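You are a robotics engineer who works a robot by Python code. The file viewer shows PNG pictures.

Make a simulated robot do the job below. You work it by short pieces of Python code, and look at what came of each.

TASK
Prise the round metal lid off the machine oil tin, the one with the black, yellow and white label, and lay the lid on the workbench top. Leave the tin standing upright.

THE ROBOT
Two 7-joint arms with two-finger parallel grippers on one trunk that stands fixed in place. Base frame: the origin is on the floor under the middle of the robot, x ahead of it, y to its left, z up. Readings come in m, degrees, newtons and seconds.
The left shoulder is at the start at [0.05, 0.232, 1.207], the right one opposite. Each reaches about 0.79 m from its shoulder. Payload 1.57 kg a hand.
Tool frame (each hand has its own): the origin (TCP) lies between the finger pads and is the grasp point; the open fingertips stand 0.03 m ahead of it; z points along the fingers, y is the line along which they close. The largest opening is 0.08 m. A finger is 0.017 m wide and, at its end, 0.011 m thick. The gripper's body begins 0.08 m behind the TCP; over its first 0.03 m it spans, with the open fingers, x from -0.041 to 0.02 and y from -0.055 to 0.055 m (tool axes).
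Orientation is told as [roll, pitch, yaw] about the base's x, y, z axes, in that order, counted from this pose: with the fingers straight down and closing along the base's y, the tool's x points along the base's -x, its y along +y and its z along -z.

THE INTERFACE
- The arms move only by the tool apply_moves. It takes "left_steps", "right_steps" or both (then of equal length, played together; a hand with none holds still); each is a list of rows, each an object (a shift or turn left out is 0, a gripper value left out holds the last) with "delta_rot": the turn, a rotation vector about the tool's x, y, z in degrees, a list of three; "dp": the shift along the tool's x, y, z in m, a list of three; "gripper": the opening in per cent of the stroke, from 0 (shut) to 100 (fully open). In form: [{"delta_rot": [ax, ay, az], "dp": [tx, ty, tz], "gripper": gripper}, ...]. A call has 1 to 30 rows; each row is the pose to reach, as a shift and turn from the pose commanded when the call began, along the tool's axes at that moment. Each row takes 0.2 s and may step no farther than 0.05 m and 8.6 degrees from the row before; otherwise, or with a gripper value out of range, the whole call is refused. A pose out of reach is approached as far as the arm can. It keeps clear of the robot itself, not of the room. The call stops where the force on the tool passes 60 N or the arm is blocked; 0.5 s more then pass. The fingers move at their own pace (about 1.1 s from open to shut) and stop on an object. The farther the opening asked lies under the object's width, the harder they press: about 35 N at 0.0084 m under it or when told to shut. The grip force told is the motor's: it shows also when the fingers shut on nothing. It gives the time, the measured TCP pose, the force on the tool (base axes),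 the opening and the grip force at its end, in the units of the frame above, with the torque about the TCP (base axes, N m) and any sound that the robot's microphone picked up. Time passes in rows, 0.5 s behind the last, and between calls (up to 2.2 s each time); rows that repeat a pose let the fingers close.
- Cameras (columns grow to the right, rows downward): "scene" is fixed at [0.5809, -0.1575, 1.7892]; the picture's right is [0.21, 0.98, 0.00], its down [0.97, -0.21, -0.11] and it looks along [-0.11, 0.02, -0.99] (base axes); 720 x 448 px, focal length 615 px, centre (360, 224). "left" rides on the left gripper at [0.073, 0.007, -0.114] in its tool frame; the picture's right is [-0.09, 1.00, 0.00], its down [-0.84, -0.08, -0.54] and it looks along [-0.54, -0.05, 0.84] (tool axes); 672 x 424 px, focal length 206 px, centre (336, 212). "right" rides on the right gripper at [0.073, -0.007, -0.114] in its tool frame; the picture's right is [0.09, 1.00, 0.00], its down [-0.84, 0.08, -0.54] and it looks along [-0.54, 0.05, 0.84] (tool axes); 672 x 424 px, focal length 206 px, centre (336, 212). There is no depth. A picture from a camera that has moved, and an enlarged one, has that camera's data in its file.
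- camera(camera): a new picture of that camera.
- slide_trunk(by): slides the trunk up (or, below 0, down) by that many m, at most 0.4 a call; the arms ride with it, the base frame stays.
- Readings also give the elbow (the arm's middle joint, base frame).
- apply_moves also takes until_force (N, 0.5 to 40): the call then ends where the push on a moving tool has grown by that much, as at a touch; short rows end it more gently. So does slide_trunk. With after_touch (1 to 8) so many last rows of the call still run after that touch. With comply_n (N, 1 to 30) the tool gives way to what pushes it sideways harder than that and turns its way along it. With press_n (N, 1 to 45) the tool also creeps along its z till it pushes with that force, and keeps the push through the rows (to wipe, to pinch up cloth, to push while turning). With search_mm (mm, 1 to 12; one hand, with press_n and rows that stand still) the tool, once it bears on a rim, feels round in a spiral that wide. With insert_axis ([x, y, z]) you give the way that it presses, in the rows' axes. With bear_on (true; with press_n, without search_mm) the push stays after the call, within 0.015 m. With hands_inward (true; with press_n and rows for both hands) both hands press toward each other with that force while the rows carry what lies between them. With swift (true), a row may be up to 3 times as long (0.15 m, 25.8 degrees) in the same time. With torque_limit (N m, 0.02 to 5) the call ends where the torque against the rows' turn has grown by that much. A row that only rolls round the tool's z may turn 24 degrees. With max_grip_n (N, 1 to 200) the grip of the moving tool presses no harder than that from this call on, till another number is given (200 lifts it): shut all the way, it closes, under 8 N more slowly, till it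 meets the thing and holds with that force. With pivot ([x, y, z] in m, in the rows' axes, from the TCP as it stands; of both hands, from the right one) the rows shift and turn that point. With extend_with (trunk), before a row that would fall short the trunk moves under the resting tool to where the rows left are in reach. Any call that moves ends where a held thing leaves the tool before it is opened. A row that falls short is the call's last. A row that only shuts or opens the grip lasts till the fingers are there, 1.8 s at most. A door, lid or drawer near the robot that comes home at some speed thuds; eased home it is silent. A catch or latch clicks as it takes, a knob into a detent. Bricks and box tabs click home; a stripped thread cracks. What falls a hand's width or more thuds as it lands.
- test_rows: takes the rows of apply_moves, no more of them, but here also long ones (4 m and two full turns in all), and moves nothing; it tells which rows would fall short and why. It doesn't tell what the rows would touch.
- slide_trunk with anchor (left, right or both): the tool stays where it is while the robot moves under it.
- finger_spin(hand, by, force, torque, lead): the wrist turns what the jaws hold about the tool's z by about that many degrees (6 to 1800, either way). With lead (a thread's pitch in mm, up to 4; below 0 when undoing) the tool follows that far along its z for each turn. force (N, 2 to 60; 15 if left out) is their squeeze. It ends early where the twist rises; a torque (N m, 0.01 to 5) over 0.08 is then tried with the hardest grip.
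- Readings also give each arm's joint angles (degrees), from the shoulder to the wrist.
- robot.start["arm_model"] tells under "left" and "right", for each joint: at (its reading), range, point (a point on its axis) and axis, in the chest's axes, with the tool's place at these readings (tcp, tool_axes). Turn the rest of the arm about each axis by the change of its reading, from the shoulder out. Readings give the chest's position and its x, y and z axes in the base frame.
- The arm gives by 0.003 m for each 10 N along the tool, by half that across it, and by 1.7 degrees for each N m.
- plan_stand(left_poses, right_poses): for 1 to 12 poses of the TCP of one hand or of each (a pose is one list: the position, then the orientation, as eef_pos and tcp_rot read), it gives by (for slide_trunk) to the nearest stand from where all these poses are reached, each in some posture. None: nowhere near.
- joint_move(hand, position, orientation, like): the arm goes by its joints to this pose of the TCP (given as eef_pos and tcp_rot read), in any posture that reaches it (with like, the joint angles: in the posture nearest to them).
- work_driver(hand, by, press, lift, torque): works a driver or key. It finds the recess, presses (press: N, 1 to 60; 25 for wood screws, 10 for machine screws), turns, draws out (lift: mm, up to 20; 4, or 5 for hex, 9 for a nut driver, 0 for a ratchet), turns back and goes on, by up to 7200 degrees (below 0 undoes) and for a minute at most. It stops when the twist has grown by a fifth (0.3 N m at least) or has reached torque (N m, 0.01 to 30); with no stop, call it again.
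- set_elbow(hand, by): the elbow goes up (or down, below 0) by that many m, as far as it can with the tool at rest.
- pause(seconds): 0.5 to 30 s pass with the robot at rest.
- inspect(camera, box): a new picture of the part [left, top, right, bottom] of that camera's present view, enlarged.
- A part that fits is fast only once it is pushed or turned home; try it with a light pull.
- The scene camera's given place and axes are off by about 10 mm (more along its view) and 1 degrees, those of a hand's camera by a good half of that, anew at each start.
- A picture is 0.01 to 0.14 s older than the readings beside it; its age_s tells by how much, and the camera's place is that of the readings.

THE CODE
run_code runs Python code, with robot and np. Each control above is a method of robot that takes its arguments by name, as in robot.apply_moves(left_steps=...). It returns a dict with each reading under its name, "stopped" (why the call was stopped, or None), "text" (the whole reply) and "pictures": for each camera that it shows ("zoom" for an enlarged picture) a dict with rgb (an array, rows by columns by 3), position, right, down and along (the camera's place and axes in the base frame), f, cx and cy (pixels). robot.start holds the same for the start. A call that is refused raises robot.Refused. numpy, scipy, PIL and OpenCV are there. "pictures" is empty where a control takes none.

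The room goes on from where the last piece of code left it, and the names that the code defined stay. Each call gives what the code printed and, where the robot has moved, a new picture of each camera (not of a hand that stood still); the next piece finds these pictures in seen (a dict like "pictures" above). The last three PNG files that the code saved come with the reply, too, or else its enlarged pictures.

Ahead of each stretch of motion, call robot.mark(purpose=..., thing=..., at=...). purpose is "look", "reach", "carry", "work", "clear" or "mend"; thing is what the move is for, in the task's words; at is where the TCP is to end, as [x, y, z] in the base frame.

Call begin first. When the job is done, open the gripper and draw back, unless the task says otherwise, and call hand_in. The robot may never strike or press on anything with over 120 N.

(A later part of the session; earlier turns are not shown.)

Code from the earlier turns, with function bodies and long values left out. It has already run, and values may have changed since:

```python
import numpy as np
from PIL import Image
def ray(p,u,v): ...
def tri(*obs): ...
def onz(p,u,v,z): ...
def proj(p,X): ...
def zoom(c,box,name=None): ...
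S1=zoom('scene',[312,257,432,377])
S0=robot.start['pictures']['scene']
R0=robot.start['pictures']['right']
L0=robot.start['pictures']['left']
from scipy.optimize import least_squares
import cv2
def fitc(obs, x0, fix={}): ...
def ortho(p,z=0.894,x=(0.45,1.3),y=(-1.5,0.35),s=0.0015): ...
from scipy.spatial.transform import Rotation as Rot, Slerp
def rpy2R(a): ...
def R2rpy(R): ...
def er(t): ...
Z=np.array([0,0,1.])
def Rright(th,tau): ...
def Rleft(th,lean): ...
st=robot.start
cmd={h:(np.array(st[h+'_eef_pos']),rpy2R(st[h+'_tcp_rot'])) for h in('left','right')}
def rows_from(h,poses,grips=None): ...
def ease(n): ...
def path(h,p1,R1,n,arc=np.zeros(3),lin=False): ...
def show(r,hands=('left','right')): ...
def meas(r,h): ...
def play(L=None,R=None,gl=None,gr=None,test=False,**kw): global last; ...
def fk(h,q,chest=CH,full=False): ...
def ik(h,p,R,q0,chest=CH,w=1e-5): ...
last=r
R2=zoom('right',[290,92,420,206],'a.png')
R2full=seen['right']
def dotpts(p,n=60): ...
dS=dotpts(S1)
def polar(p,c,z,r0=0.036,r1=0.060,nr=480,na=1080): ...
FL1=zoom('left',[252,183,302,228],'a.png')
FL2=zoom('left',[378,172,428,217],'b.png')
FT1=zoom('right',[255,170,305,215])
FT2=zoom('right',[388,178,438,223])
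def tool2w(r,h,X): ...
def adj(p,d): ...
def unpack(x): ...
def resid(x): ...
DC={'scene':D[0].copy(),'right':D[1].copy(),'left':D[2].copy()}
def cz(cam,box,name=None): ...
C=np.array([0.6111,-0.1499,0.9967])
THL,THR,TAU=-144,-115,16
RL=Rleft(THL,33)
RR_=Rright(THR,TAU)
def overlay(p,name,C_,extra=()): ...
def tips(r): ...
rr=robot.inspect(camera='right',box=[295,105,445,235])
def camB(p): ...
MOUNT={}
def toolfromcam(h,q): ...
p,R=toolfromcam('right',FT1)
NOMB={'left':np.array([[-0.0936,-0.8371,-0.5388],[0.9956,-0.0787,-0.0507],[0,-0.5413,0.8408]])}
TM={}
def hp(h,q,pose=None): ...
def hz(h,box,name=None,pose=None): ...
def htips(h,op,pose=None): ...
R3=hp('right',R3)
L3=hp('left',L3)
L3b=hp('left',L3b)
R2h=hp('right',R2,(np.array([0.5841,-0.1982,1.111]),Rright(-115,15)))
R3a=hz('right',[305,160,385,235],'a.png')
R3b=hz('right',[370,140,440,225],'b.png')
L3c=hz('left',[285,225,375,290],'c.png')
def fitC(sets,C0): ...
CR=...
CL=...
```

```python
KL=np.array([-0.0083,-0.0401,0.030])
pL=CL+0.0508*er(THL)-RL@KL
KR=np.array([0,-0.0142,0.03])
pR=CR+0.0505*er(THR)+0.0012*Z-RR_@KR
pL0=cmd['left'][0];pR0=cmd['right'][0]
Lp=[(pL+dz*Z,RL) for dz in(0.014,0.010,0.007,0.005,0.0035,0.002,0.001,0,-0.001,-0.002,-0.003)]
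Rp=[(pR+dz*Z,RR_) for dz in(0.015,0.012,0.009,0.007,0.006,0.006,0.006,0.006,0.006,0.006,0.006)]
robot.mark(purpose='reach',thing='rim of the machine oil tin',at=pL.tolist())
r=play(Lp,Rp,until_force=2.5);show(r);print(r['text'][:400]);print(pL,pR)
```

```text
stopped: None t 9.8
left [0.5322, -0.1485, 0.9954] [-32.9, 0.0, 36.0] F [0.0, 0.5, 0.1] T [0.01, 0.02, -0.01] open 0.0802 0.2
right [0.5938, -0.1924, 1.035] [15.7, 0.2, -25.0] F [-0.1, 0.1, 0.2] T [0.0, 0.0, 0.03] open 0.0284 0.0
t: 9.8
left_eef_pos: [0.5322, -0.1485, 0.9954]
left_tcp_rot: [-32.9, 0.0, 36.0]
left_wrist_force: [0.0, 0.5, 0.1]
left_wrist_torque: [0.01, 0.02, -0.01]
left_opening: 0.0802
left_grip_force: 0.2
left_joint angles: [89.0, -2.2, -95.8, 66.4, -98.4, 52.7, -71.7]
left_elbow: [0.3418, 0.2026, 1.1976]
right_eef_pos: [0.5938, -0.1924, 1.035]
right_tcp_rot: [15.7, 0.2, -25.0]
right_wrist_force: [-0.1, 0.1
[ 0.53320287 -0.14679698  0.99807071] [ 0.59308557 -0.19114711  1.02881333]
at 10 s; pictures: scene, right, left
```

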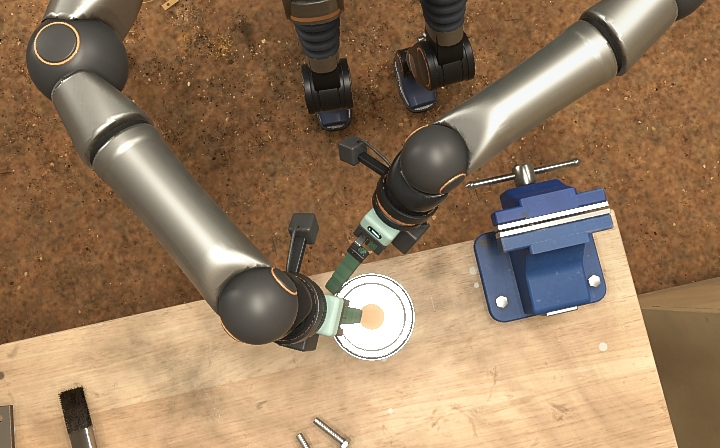

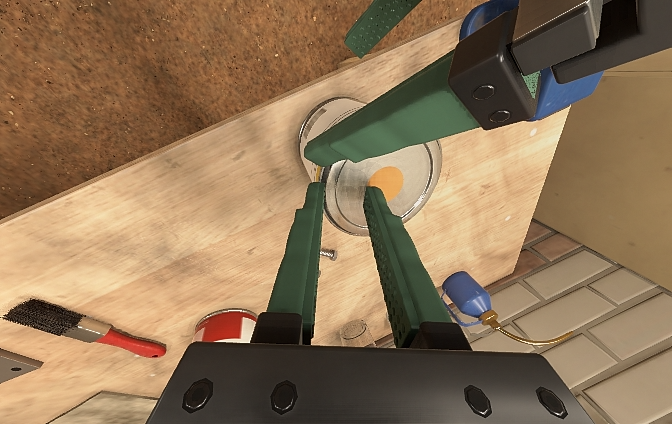

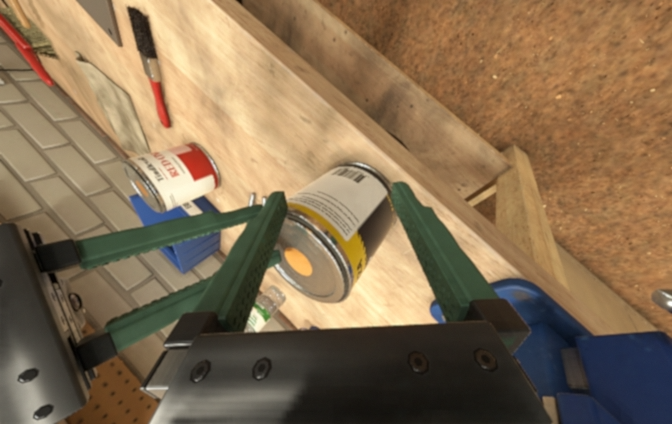

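```python
L4=hz('left',[268,185,318,230],'a.png');R4=hz('right',[296,140,356,200],'b.png');L4w=hz('left',[255,180,375,310]);R4w=hz('right',[295,105,455,245])
overlay(L4w,'c.png',CL,htips('left',0.0802))
```

```text
at 10 s; pictures: a.png, b.png, c.png
```

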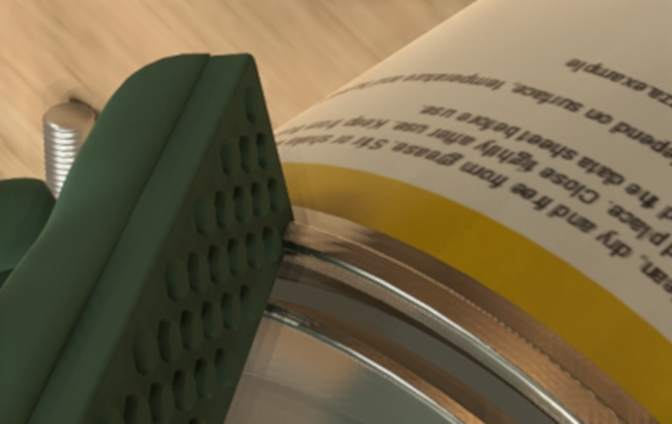

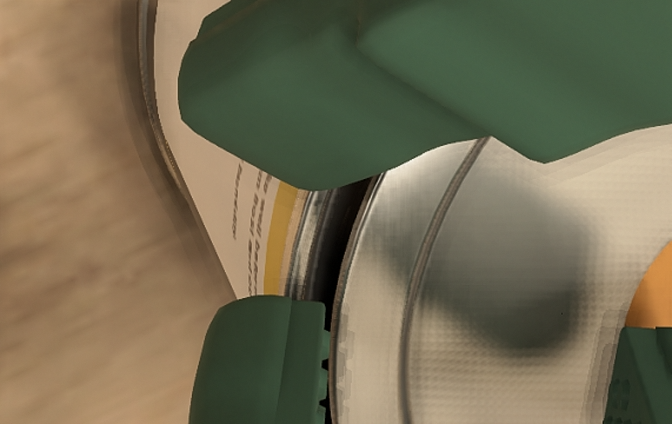

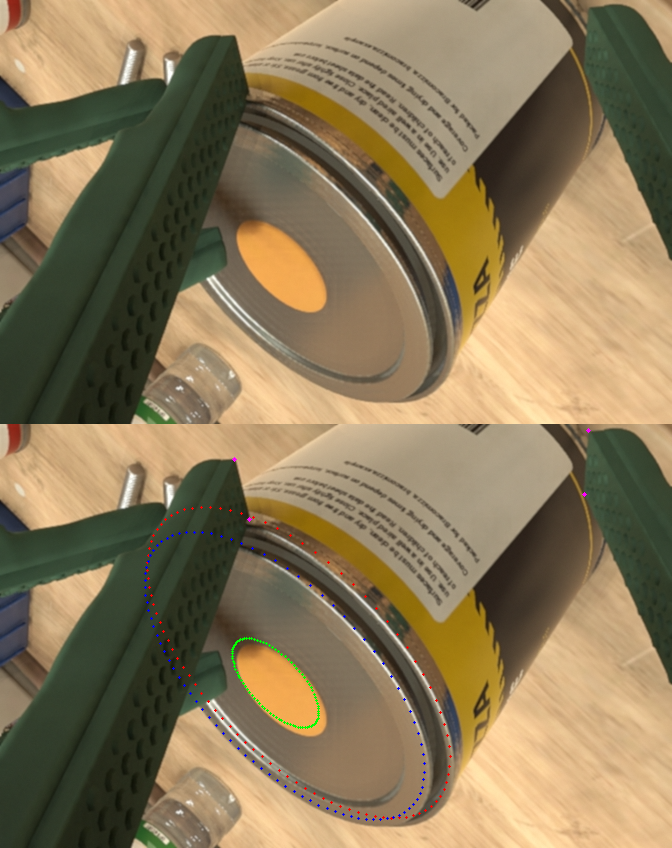

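```python
def autodot(p):
    im=cv2.GaussianBlur(p['rgb'],(0,0),0.8).astype(float)
    m=((im[...,0]-im[...,2])/(im[...,0]+1)>0.45)&(im[...,0]>90)&(im[...,0]>1.2*im[...,1])
    return m
L4c=hz('left',[275,230,365,305],'a.png');R4a=hz('right',[315,165,405,240],'b.png');R4b=hz('right',[375,135,455,225],'c.png')
S3=zoom('scene',[312,257,432,377])
d3=dotpts(S3);print(cv2.minEnclosingCircle(d3.astype(np.float32)),cv2.minEnclosingCircle(dS.astype(np.float32)))
for h in('left','right'):
    p,R=toolfromcam(h,zoom(h,[295,105,445,235]));print(h,np.round(p,4),np.round(R2rpy(R),2),last[h+'_eef_pos'],np.round(cmd[h][0],4))
```

```text
((358.8561706542969, 223.6575469970703), 46.30797576904297) ((358.6427001953125, 223.28338623046875), 47.001949310302734)
left [ 0.533  -0.1457  0.9953] [-32.94   0.12  36.18] [0.5322, -0.1485, 0.9954] [ 0.5332 -0.1468  0.9951]
right [ 0.5932 -0.193   1.0346] [ 15.76   0.07 -25.09] [0.5938, -0.1924, 1.035] [ 0.5931 -0.1911  1.0348]
at 10 s; pictures: a.png, b.png, c.png
```

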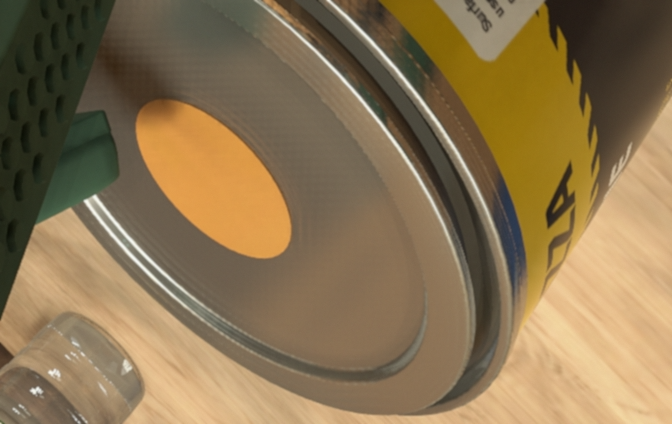

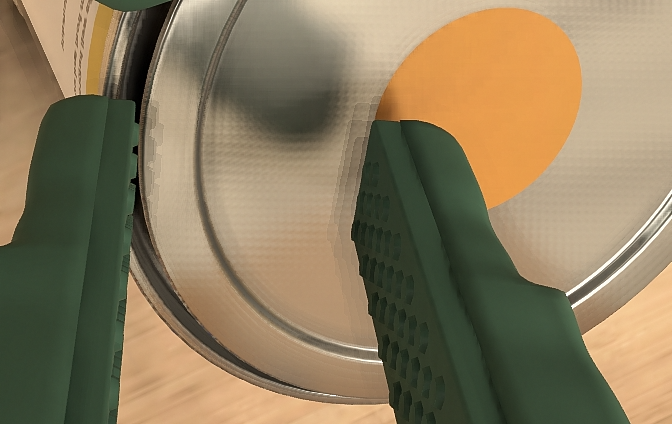

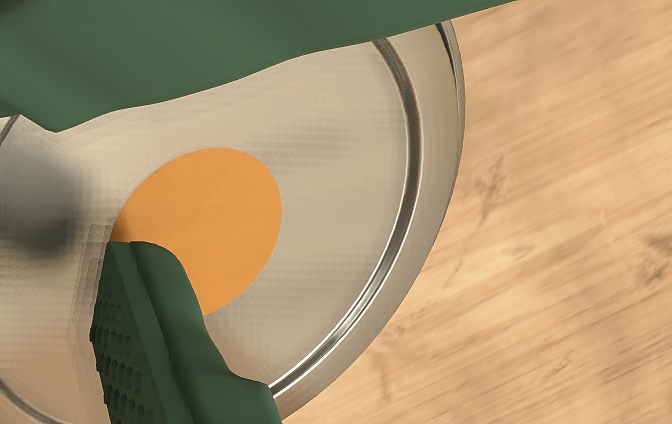

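```python
from scipy.ndimage import map_coordinates
def edgepts(p,Cc,rad,dz,angs,win=0.003,mode='dot'):
    im=cv2.GaussianBlur(p['rgb'].astype(np.float32),(0,0),1.0)
    ch=(im[...,0]-im[...,2])/(im[...,0]+1)
    out=[];rr=np.linspace(rad-win,rad+win,121)
    for a in angs:
        X=Cc+rr[:,None]*er(a)+dz*Z;uv=proj(p,X)
        if uv.min()<3 or uv[:,0].max()>im.shape[1]-3 or uv[:,1].max()>im.shape[0]-3: continue
        col=np.stack([map_coordinates(im[...,k],[uv[:,1]-.5,uv[:,0]-.5],order=1) for k in range(3)],1)
        if (col[:,1]>col[:,0]).any(): continue
        v=(col[:,0]-col[:,2])/(col[:,0]+1);g=np.gradient(v)*(-1 if mode=='dot' else 1)
        i=np.argmax(g)
        if 3<i<117 and abs(v[:10].mean()-v[-10:].mean())>0.12: out.append(uv[i])
    return np.array(out)
def dotfit(p,C0,rad=0.016):
    c=C0.copy()
    for w in(0.006,0.002):
        uv=edgepts(p,c,rad,0.0028,range(0,360,8),w)
        def rs(c): return np.array([np.hypot(*(onz(p,u,v,c[2]+0.0028)[:2]-c[:2]))-rad for u,v in uv])*1000
        s=least_squares(rs,c,x_scale=0.001,loss='soft_l1',f_scale=0.2);c=s.x
    return c,len(uv),np.std(s.fun)
for nm,p,c0 in(('L3c',L3c,CL),('L4c',L4c,CL),('R2',R2h,CR),('R3b',R3b,CR),('R4a',R4a,CR),('R4b',R4b,CR),('S1',adj(S1,DC['scene']),C)):
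    c,n,sd=dotfit(p,c0);print(nm,np.round(c,4),n,round(sd,2))
```

```text
L3c [ 0.6054 -0.1519  0.9982] 45 0.17
L4c [ 0.6032 -0.1496  0.9986] 45 0.24
R2 [ 0.6122 -0.151   0.9942] 45 0.1
R3b [ 0.6112 -0.1509  0.9961] 25 0.08
R4a [ 0.6104 -0.1502  0.9959] 26 0.08
R4b [ 0.6102 -0.1503  0.9962] 31 0.08
S1 [ 0.6115 -0.15    0.991 ] 25 0.07
at 10 s; pictures: none, as the robot has not moved
```

```python
p0=cmd['left'][0];e=er(THL)
Lp=[(p0+dz*Z-dr*e,RL) for dz,dr in((0.003,0),(0.0052,0.0008),(0.0052,0.0028),(0.0045,0.0033),(0.0035,0.0033),(0.0025,0.0033),(0.0015,0.0033),(0.0005,0.0033),(-0.0005,0.0033))]
robot.mark(purpose='reach',thing='rim of the machine oil tin',at=(p0+0.002*Z-0.0033*e).tolist())
r=play(Lp,None,until_force=2.5);show(r)
L5=hz('left',[268,185,318,230],'a.png');R5=hz('right',[296,140,356,200],'b.png')
```

```text
stopped: None t 12.0
left [0.5351, -0.1469, 0.9942] [-32.9, 0.0, 36.0] F [0.3, -0.2, 0.1] T [0.03, 0.0, 0.02] open 0.0802 0.1
right [0.5938, -0.1924, 1.035] [15.7, 0.2, -25.0] F [0.3, -0.6, 0.9] T [0.0, 0.02, -0.02] open 0.0284 0.0
at 12 s; pictures: scene, a.png, b.png
```

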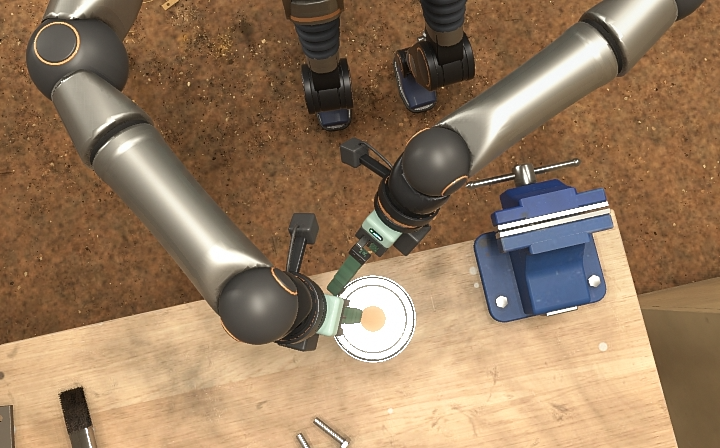

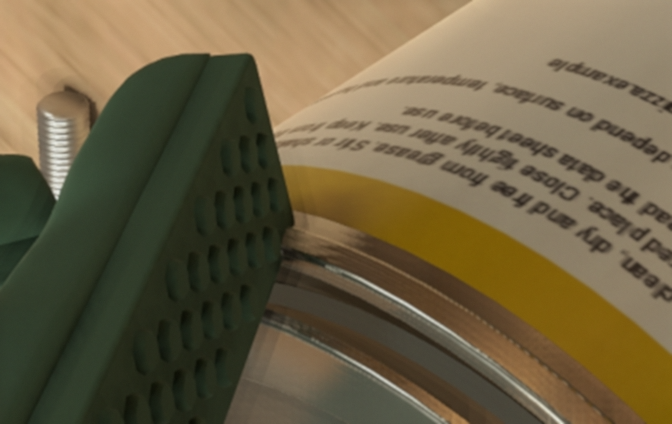

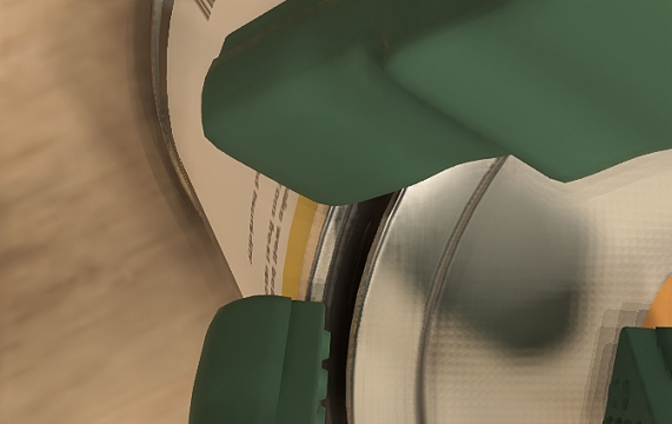

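```python
S4=zoom('scene',[312,257,432,377])
print(dotfit(adj(S4,DC['scene']),C),dotfit(adj(S3,DC['scene']),C),dotfit(adj(S1,DC['scene']),C))
R5f=hz('right',[340,15,400,65],'a.png');L5f=hz('left',[240,190,300,275],'b.png');L5w=hz('left',[270,225,365,310],'c.png')
R5a=hz('right',[315,165,405,240]);R5b=hz('right',[375,135,455,225])
for X in htips('left',0.0802): print(np.round(proj(R5f,X)))
for X in htips('right',0.0284): print(np.round(proj(L5f,X)))
print(dotfit(R5b,CR,0.0161),dotfit(L5w,CL,0.0161))
```

```text
(array([ 0.61439709, -0.1489142 ,  0.98898631]), 9, np.float64(0.07300365993649678)) (array([ 0.61162733, -0.14993084,  0.9882176 ]), 16, np.float64(0.09285384221165673)) (array([ 0.61148814, -0.14995604,  0.99103275]), 25, np.float64(0.06932571107851429))
[138. 238.]
[-165. 1089.]
[280. 377.]
[   6. 1190.]
[368. 284.]
[310. 117.]
[321. 292.]
[267. 135.]
(array([ 0.61350294, -0.14913527,  0.99547311]), 30, np.float64(0.07491270332405313)) (array([ 0.60607336, -0.14793959,  0.99881743]), 45, np.float64(0.2793652056818654))
at 12 s; pictures: a.png, b.png, c.png
```

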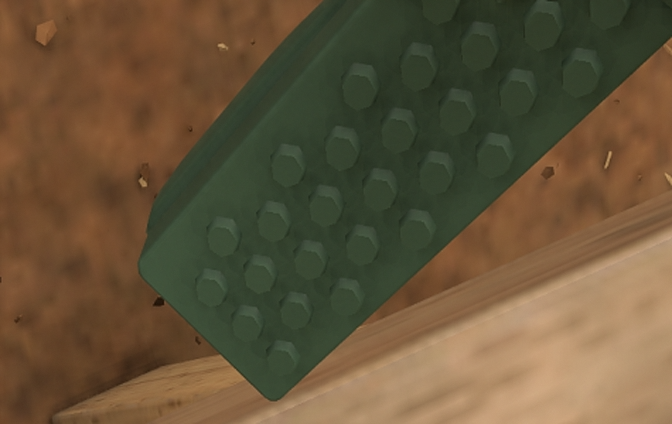

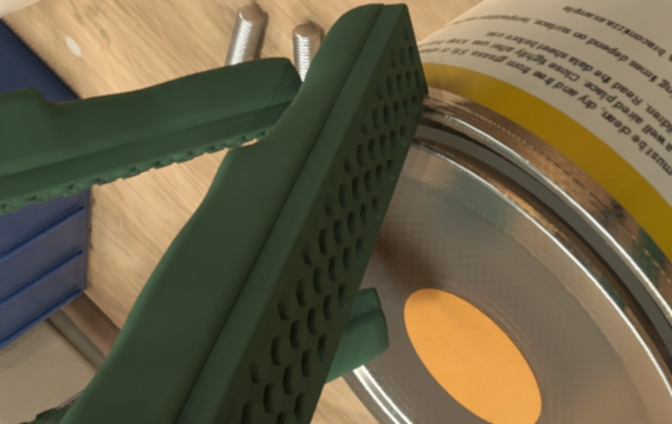

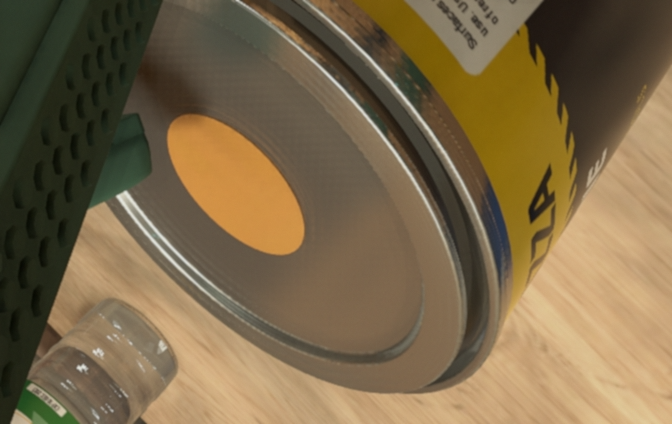

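```python
def shift(p,t): return dict(p,position=np.array(p['position'])+t)
cR5,_,_=dotfit(R5b,CR,0.0161);cL5,_,_=dotfit(L5w,CL,0.0161)
uvR=edgepts(R5b,cR5,0.0161,0.0028,range(0,360,15),0.002);uvL=edgepts(L5w,cL5,0.0161,0.0028,range(0,360,15),0.002)
tl=htips('left',0.0802);tr=htips('right',0.0284)
def rs(x):
    t=x[:3];c=x[3:6];out=[]
    out+=list((proj(R5f,tl[0]+t)-[136,269])/5)+list((proj(R5f,tl[2]+t)-[273,404])/5)
    out+=list((proj(shift(L5f,t),tr[0])-[376,288])/3)
    out+=[(np.hypot(*(onz(R5b,u,v,c[2]+0.0028)[:2]-c[:2]))-x[6])/0.0003 for u,v in uvR]
    out+=[(np.hypot(*(onz(shift(L5w,t),u,v,c[2]+0.0028)[:2]-c[:2]))-x[7])/0.0005 for u,v in uvL]
    out+=[(x[6]-0.0161)/0.0001,(x[7]-x[6])/0.0004]+list(t/0.002)
    return np.array(out)
s=least_squares(rs,np.r_[0,0,0,cR5,0.016,0.016],x_scale=0.001);print(np.round(s.x,4),np.round(s.fun,1))
print(np.round(np.sqrt(np.diag(np.linalg.inv(s.jac.T@s.jac)))*1000,2))
t=s.x[:3];c5=s.x[3:6];K=tl[3]+t;print('K r,z',np.hypot(*(K-c5)[:2]),(K-c5)[2],np.degrees(np.arctan2(*(K-c5)[1::-1])))
overlay(shift(L5w,t),'a.png',c5);overlay(shift(L5,t),'b.png',c5,[K]);overlay(R5a,'c.png',c5,tr)
```

```text
[ 1.700e-03 -1.100e-03 -2.000e-04  6.131e-01 -1.494e-01  9.960e-01
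  1.610e-02  1.650e-02] [-1.  -0.1 -0.2  0.1 -0.6 -0.8 -0.3  0.  -0.  -0.1  0.2 -0.3 -0.2 -0.2
 -0.3  0.2  0.2  0.1  0.1 -0.2 -0.2 -0.4  0.9  1.   0.2  0.4 -0.3 -0.6
 -0.8 -0.7 -0.2 -0.1  0.7  0.8  0.7  0.4  0.5  0.1 -0.1 -0.6 -0.8 -0.5
 -0.3  0.   0.4  0.4 -0.1  1.1  0.8 -0.6 -0.1]
[0.25 0.24 0.36 0.41 0.23 0.51 0.08 0.11]
K r,z 0.05097383073659762 -0.004981218659216968 -140.8383710723922
at 12 s; pictures: a.png, b.png, c.png
```

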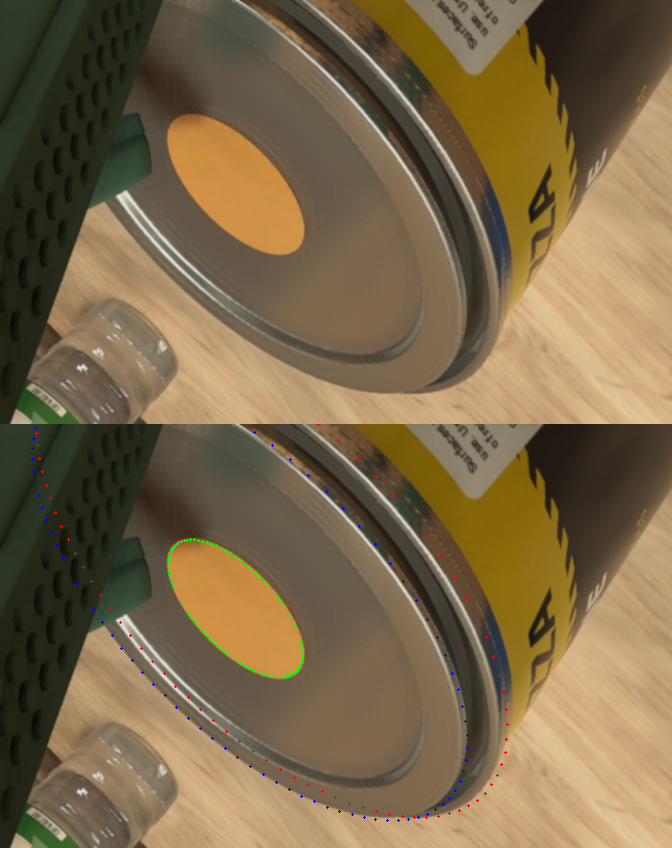

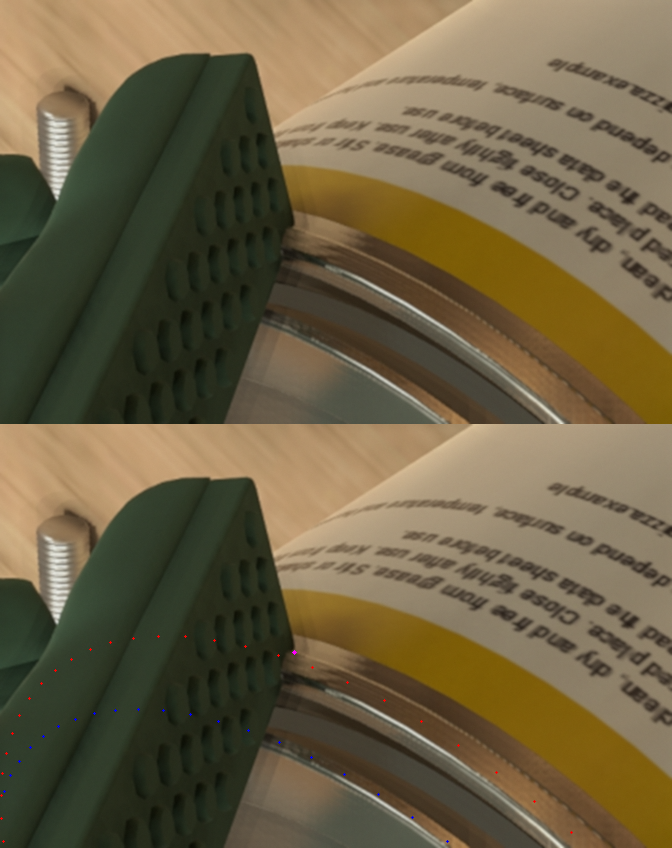

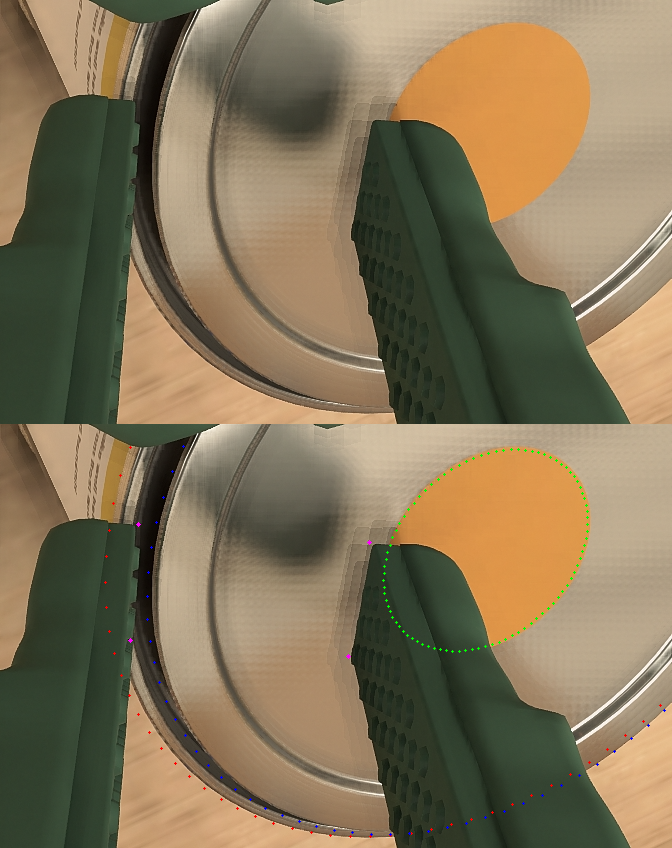

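```python
p0=cmd['left'][0];e=er(THL);pLwall=p0.copy()
Lp=[(p0+dz*Z-dr*e,RL) for dz,dr in((0.003,-0.0007),(0.008,-0.0007),(0.012,0),(0.012,0.002),(0.0105,0.0026),(0.009,0.0026),(0.0078,0.0026),(0.0066,0.0026),(0.0054,0.0026),(0.0042,0.0026),(0.003,0.0026),(0.002,0.0026),(0.001,0.0026))]
robot.mark(purpose='mend',thing='rim of the machine oil tin',at=(p0+0.004*Z-0.0026*e).tolist())
r=play(Lp,None,until_force=2.5);show(r);print(r['text'][:200]);print(p0)
L6=hz('left',[268,185,318,230],'a.png');R6=hz('right',[296,140,356,200],'b.png')
S5=zoom('scene',[312,257,432,377]);print(dotfit(adj(S5,DC['scene']),C))
```

```text
stopped: stopped in row 8 (left hand): the force on the tool changed by as much as was asked; the commanded pose now lies on the row's line, as far along as the tool got t 14.2
left [0.5377, -0.1437, 1.0038] [-32.9, 0.0, 36.0] F [-0.8, -0.1, 1.0] T [-0.07, -0.02, 0.01] open 0.0802 0.2
right [0.5937, -0.1924, 1.035] [15.7, 0.2, -25.0] F [-0.1, -0.2, -0.4] T [0.02, -0.03, -0.01] open 0.0284 0.1
t: 14.2
left_eef_pos: [0.5377, -0.1437, 1.0038]
left_tcp_rot: [-32.9, 0.0, 36.0]
left_wrist_force: [-0.8, -0.1, 1.0]
left_wrist_torque: [-0.07, -0.02, 0.01]
left_opening: 0.0802
left_grip_force: 0.2
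l
[ 0.53587263 -0.14485728  0.99457071]
(array([ 0.61443484, -0.14897132,  0.98850812]), 24, np.float64(0.10017295857815386))
at 14 s; pictures: scene, left, a.png, b.png
```

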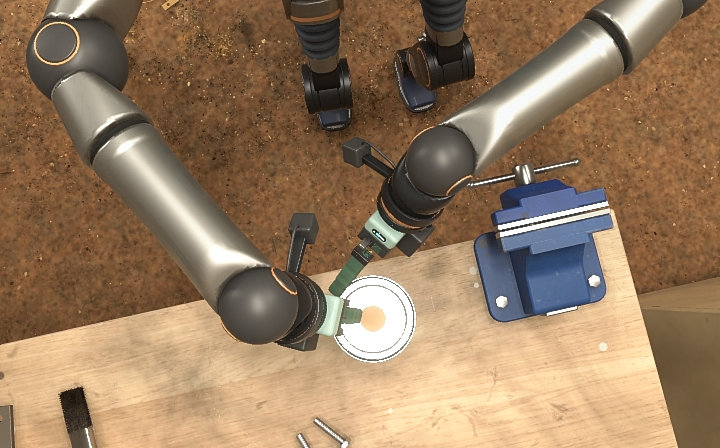

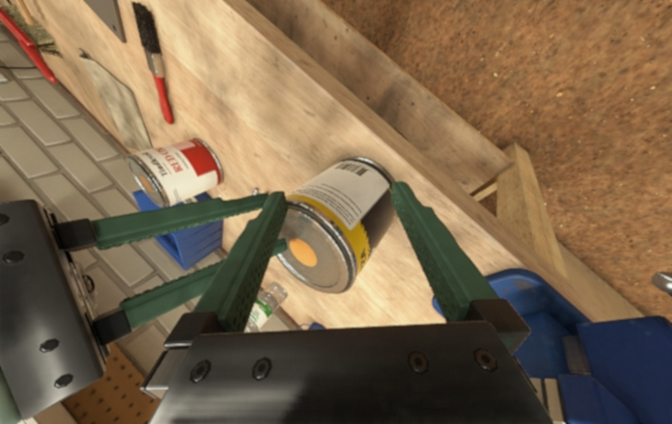

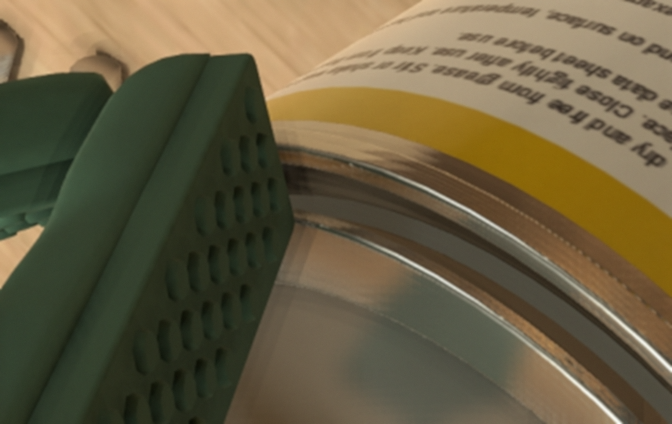

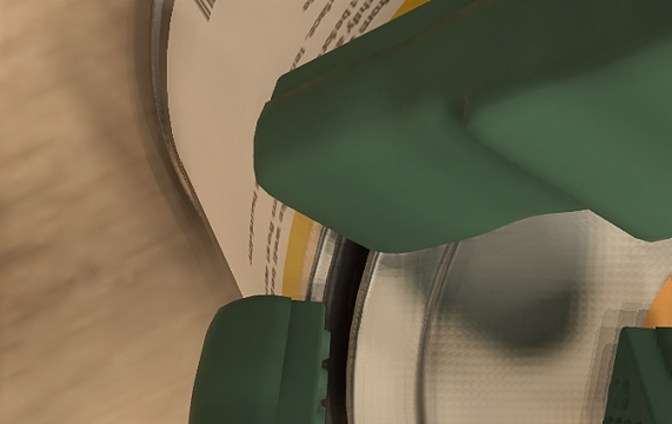

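```python
def crop(p,box,k=3,g=0.6):
    im=p['rgb'][box[1]:box[3],box[0]:box[2]].astype(float)/255
    return cv2.resize((im**g*255).astype(np.uint8),None,fx=k,fy=k,interpolation=cv2.INTER_CUBIC)
Image.fromarray(np.hstack([crop(p,[230,130,370,330]) for p in(L4,L5,L6)])).save('a.png')
L6w=hz('left',[270,215,365,300],'b.png')
R6f=hz('right',[340,15,400,65]);L6f=hz('left',[240,185,300,270])
Image.fromarray(np.hstack([R6f['rgb'],L6f['rgb']])).save('c.png')
```

```text
at 14 s; pictures: a.png, b.png, c.png
```

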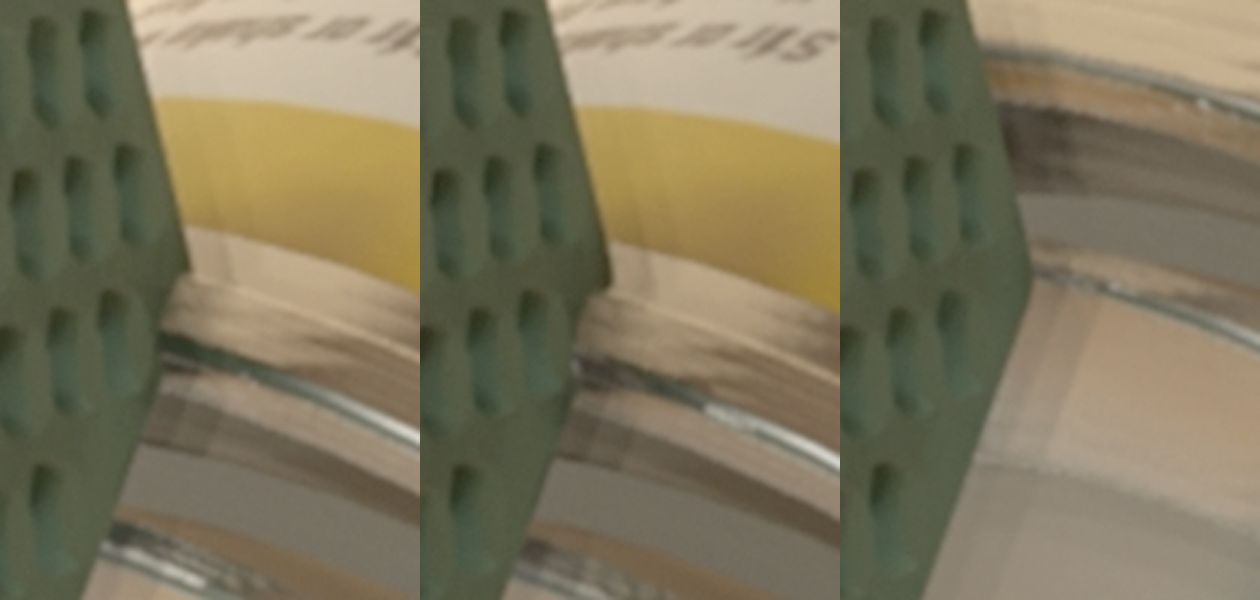

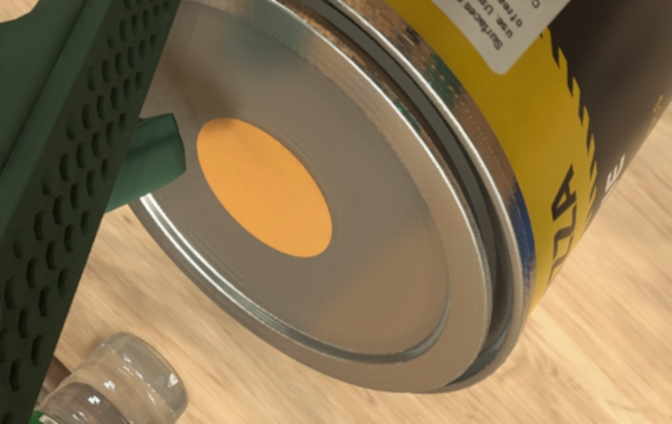

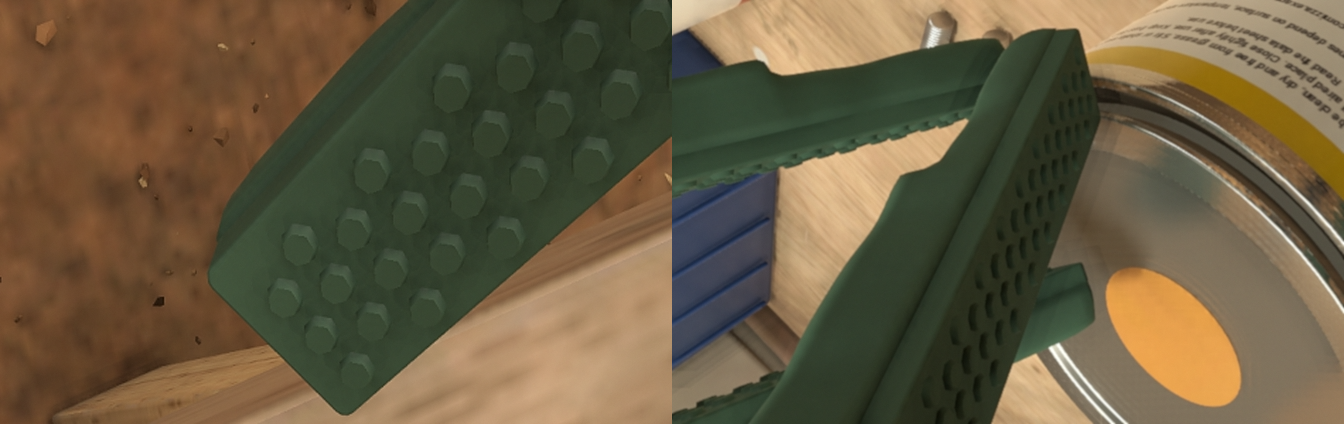

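```python
cmd['left']=(np.array([0.5380,-0.1433,1.0038]),RL);pLtop=cmd['left'][0].copy()
p0=cmd['left'][0];e=er(THL)
Lp=[(p0+dz*Z+dr*e,RL) for dz,dr in((0.0012,0.0005),(0.0008,0.0019),(-0.001,0.0019),(-0.0022,0.0017),(-0.0024,0.0006),(-0.003,0.0004),(-0.004,0.0005),(-0.005,0.0005),(-0.006,0.0005),(-0.007,0.0005))]
robot.mark(purpose='reach',thing='rim of the machine oil tin',at=(p0-0.004*Z+0.0005*e).tolist())
r=play(Lp,None,until_force=3);show(r)
L7=hz('left',[268,185,318,230],'a.png');R7=hz('right',[296,140,356,200],'b.png')
S5=zoom('scene',[312,257,432,377]);print(dotfit(adj(S5,DC['scene']),C))
```

```text
stopped: stopped in row 5 (left hand): the force on the tool changed by as much as was asked; the commanded pose now lies on the row's line, as far along as the tool got t 15.8
left [0.536, -0.145, 1.0046] [-33.3, -0.1, 36.0] F [0.8, -0.6, 1.7] T [-0.08, -0.05, -0.01] open 0.0802 0.1
right [0.5936, -0.1923, 1.035] [15.7, 0.2, -25.0] F [1.0, 0.1, -0.5] T [-0.02, -0.05, -0.04] open 0.0284 0.0
(array([ 0.6143986 , -0.14933633,  0.98670909]), 13, np.float64(0.09585188148778505))
at 16 s; pictures: scene, a.png, b.png
```

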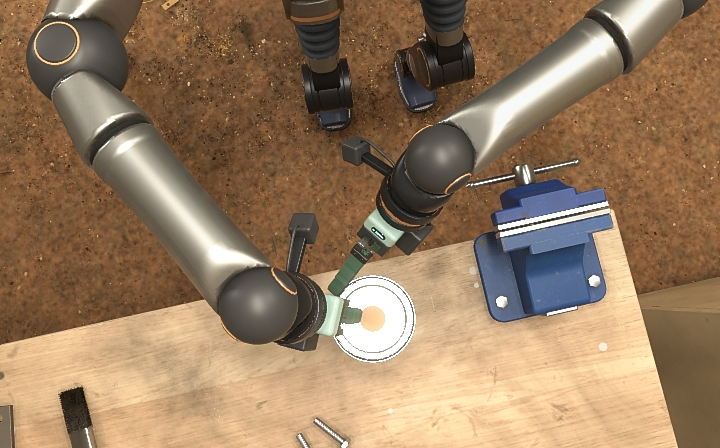

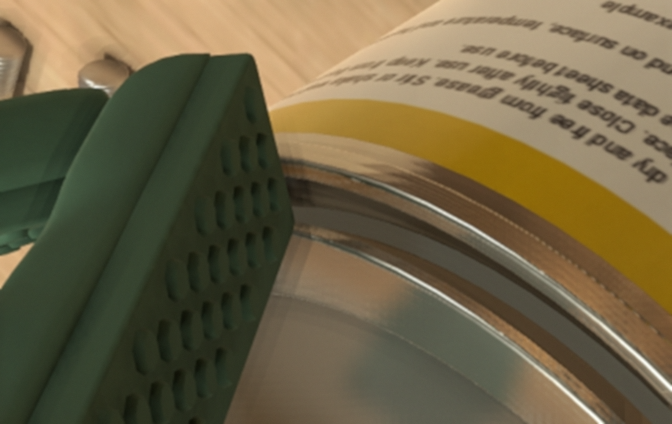

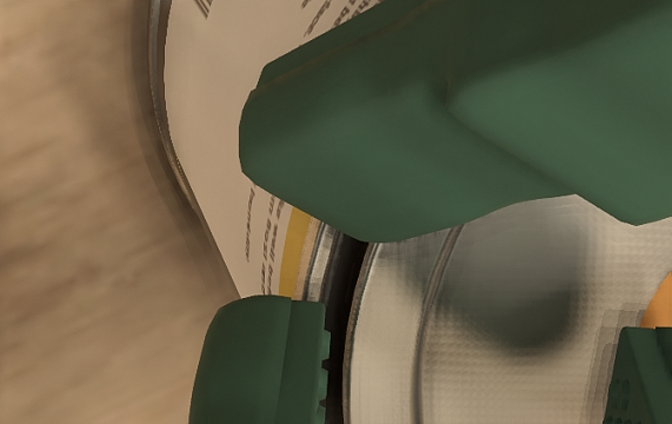

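```python
R7f=hz('right',[340,15,400,65]);L7w=hz('left',[270,215,365,300]);R7b=hz('right',[375,135,455,225])
p0,R_=cmd['right'];pR_above=p0.copy()
Rp=[(p0+R_[:,2]*d,R_) for d in np.arange(0.001,0.0091,0.001)]
robot.mark(purpose='reach',thing='lid of the machine oil tin',at=(p0+R_[:,2]*0.005).tolist())
r=play(None,Rp,until_force=2.5);show(r);print(p0)
R8=zoom('right',[296,160,356,220]);Image.fromarray(R8['rgb']).save('a.png')
L8=zoom('left',[245,180,305,230],'b.png');L8b=zoom('left',[265,225,305,265],'c.png')
```

```text
stopped: stopped in row 4 (right hand): the force on the tool changed by as much as was asked; the commanded pose now lies on the row's line, as far along as the tool got t 17.1
left [0.536, -0.1449, 1.0044] [-33.6, -0.2, 36.0] F [-0.1, -0.6, 0.2] T [0.0, -0.03, -0.01] open 0.0802 0.1
right [0.5941, -0.1914, 1.0337] [15.7, 0.2, -25.0] F [-0.2, -0.3, 0.0] T [-0.01, 0.02, 0.01] open 0.0284 0.4
[ 0.59308557 -0.19114711  1.03481333]
at 17 s; pictures: scene, a.png, b.png, c.png
```

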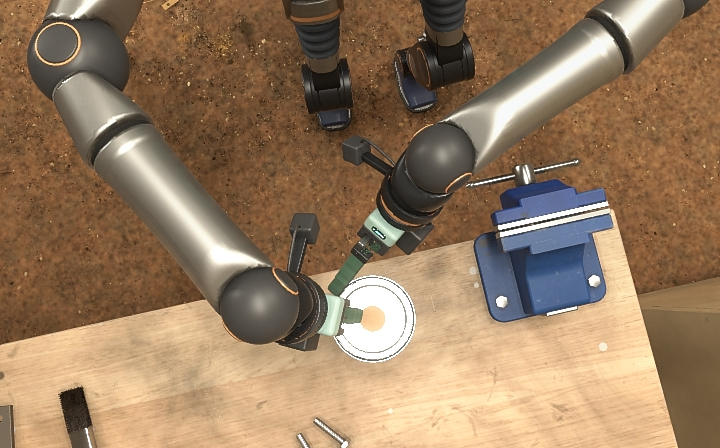

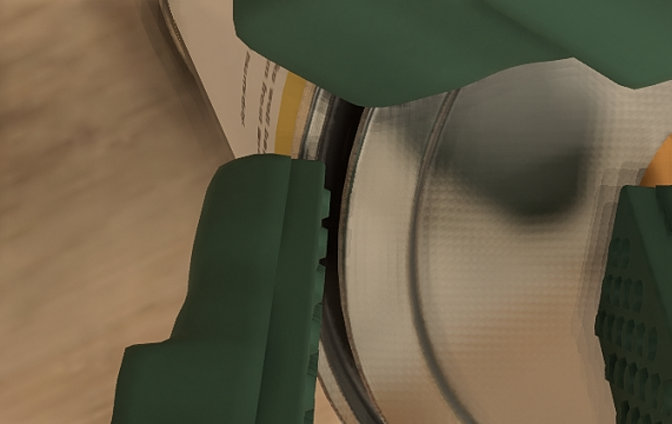

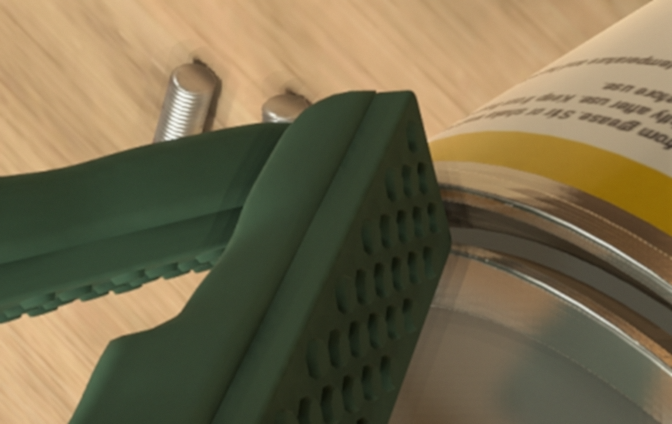

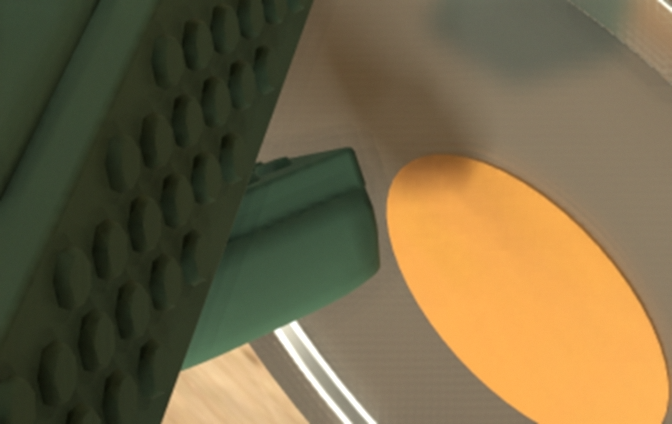

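```python
def give(R,K,F):
    f=R.T@np.array(F,float);d=f*np.array([0.00015,0.00015,0.0003])
    th=np.radians(1.7)*np.cross(K,f);return R@(d+np.cross(th,K))
cmd['left']=(np.array([0.5363,-0.1447,1.0040]),RL);cmd['right']=(np.array([0.5935,-0.1905,1.0333]),RR_)
pLt=cmd['left'][0].copy();pRt=cmd['right'][0].copy()
robot.mark(purpose='work',thing='machine oil tin',at=pLt.tolist())
Lp=[(pLt+give(RL,KL,-Z*f),RL) for f in(4,8,10)];Rp=[(pRt+0.0008*Z*a,RR_) for a in(.5,1,1)]
r=play(Lp,Rp);show(r)
p0=cmd['right'][0];Rp=[(p0-er(THR)*d,RR_) for d in np.arange(0.001,0.0061,0.001)]
robot.mark(purpose='reach',thing='lid of the machine oil tin',at=(p0-er(THR)*0.003).tolist())
r=play(None,Rp,until_force=3);show(r)
R9=zoom('right',[296,160,356,220],'a.png');L9=zoom('left',[245,180,305,230],'b.png')
```

```text
stopped: None t 18.0
left [0.5361, -0.1455, 1.0032] [-34.0, -0.2, 36.0] F [-1.2, 0.5, 4.1] T [-0.1, -0.13, -0.02] open 0.0802 0.1
right [0.5931, -0.1917, 1.0338] [15.7, 0.2, -25.0] F [0.2, -0.1, -0.3] T [-0.02, -0.02, -0.01] open 0.0284 0.1
stopped: stopped in row 6 (right hand): the force on the tool changed by as much as was asked; the commanded pose now lies on the row's line, as far along as the tool got t 20.0
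left [0.5361, -0.1454, 1.0033] [-34.1, -0.3, 35.9] F [-0.4, 0.0, 0.4] T [-0.02, 0.01, -0.03] open 0.0802 0.0
right [0.5956, -0.187, 1.0346] [15.7, 0.2, -25.0] F [-1.1, -0.2, 1.9] T [-0.06, 0.0, -0.03] open 0.0284 0.6
at 20 s; pictures: scene, right, a.png, b.png
```

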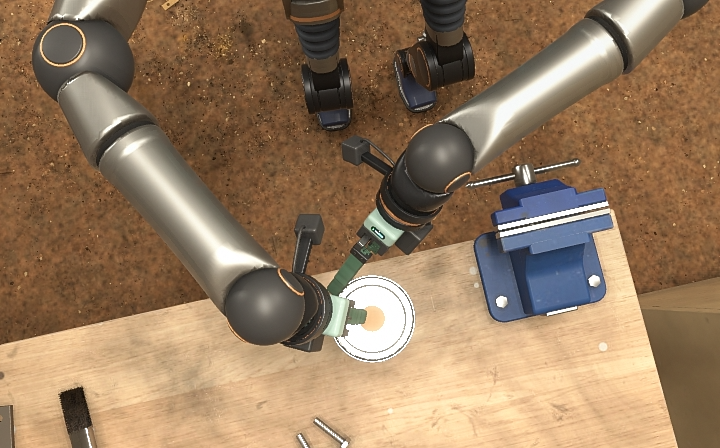

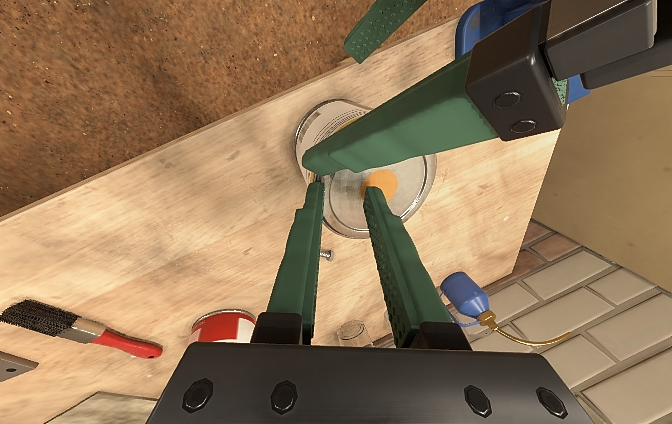

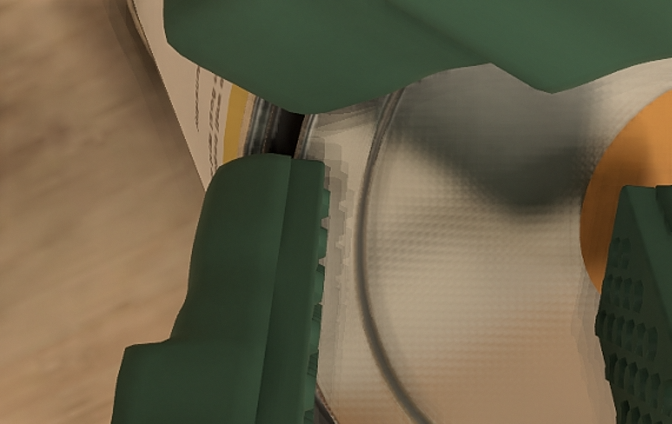

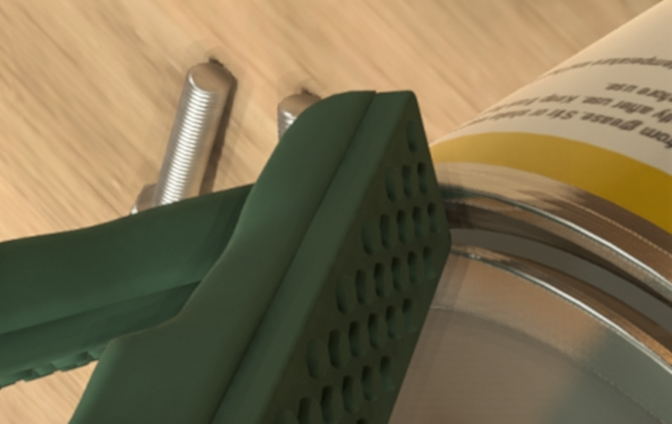

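```python
cmd['left']=meas(last,'left');cmd['right']=(np.array([0.5955,-0.1866,1.0343]),RR_)
R9b=hz('right',[345,140,445,245],'a.png');print(dotfit(R9b,c5,0.0162))
S6=adj(zoom('scene',[312,257,432,377]),DC['scene'])
print(fitc([(S6,[(366,69),(524,231),(362,392)])],[0.614,-0.15,0.996,0.0537],{2:0.996,3:0.0537}))
Sa=adj(S0,DC['scene']);Ra=adj(R0,DC['right']);La=adj(L0,DC['left'])
print('handle end',tri((Sa,469,185),(La,335,155),(Ra,523,171)))
print('jaw corner',tri((Sa,498,229),(La,343,203),(Ra,527,219)))
Image.fromarray(S6['rgb']).save('b.png')
```

```text
(array([ 0.61449547, -0.15013555,  0.99368061]), 34, np.float64(0.1148642934862634))
(array([ 0.6137, -0.1491,  0.996 ,  0.0537]), array([-0.4,  0. , -0.4]))
handle end (array([0.46874899, 0.02384288, 0.91890314]), [0.001312301584494122, 0.001128327042761877, 0.0007170307081969106])
jaw corner (array([0.54426829, 0.03213857, 0.9817793 ]), [0.005176810168655228, 0.004740717067083852, 0.004105146814252062])
at 20 s; pictures: a.png, b.png
```

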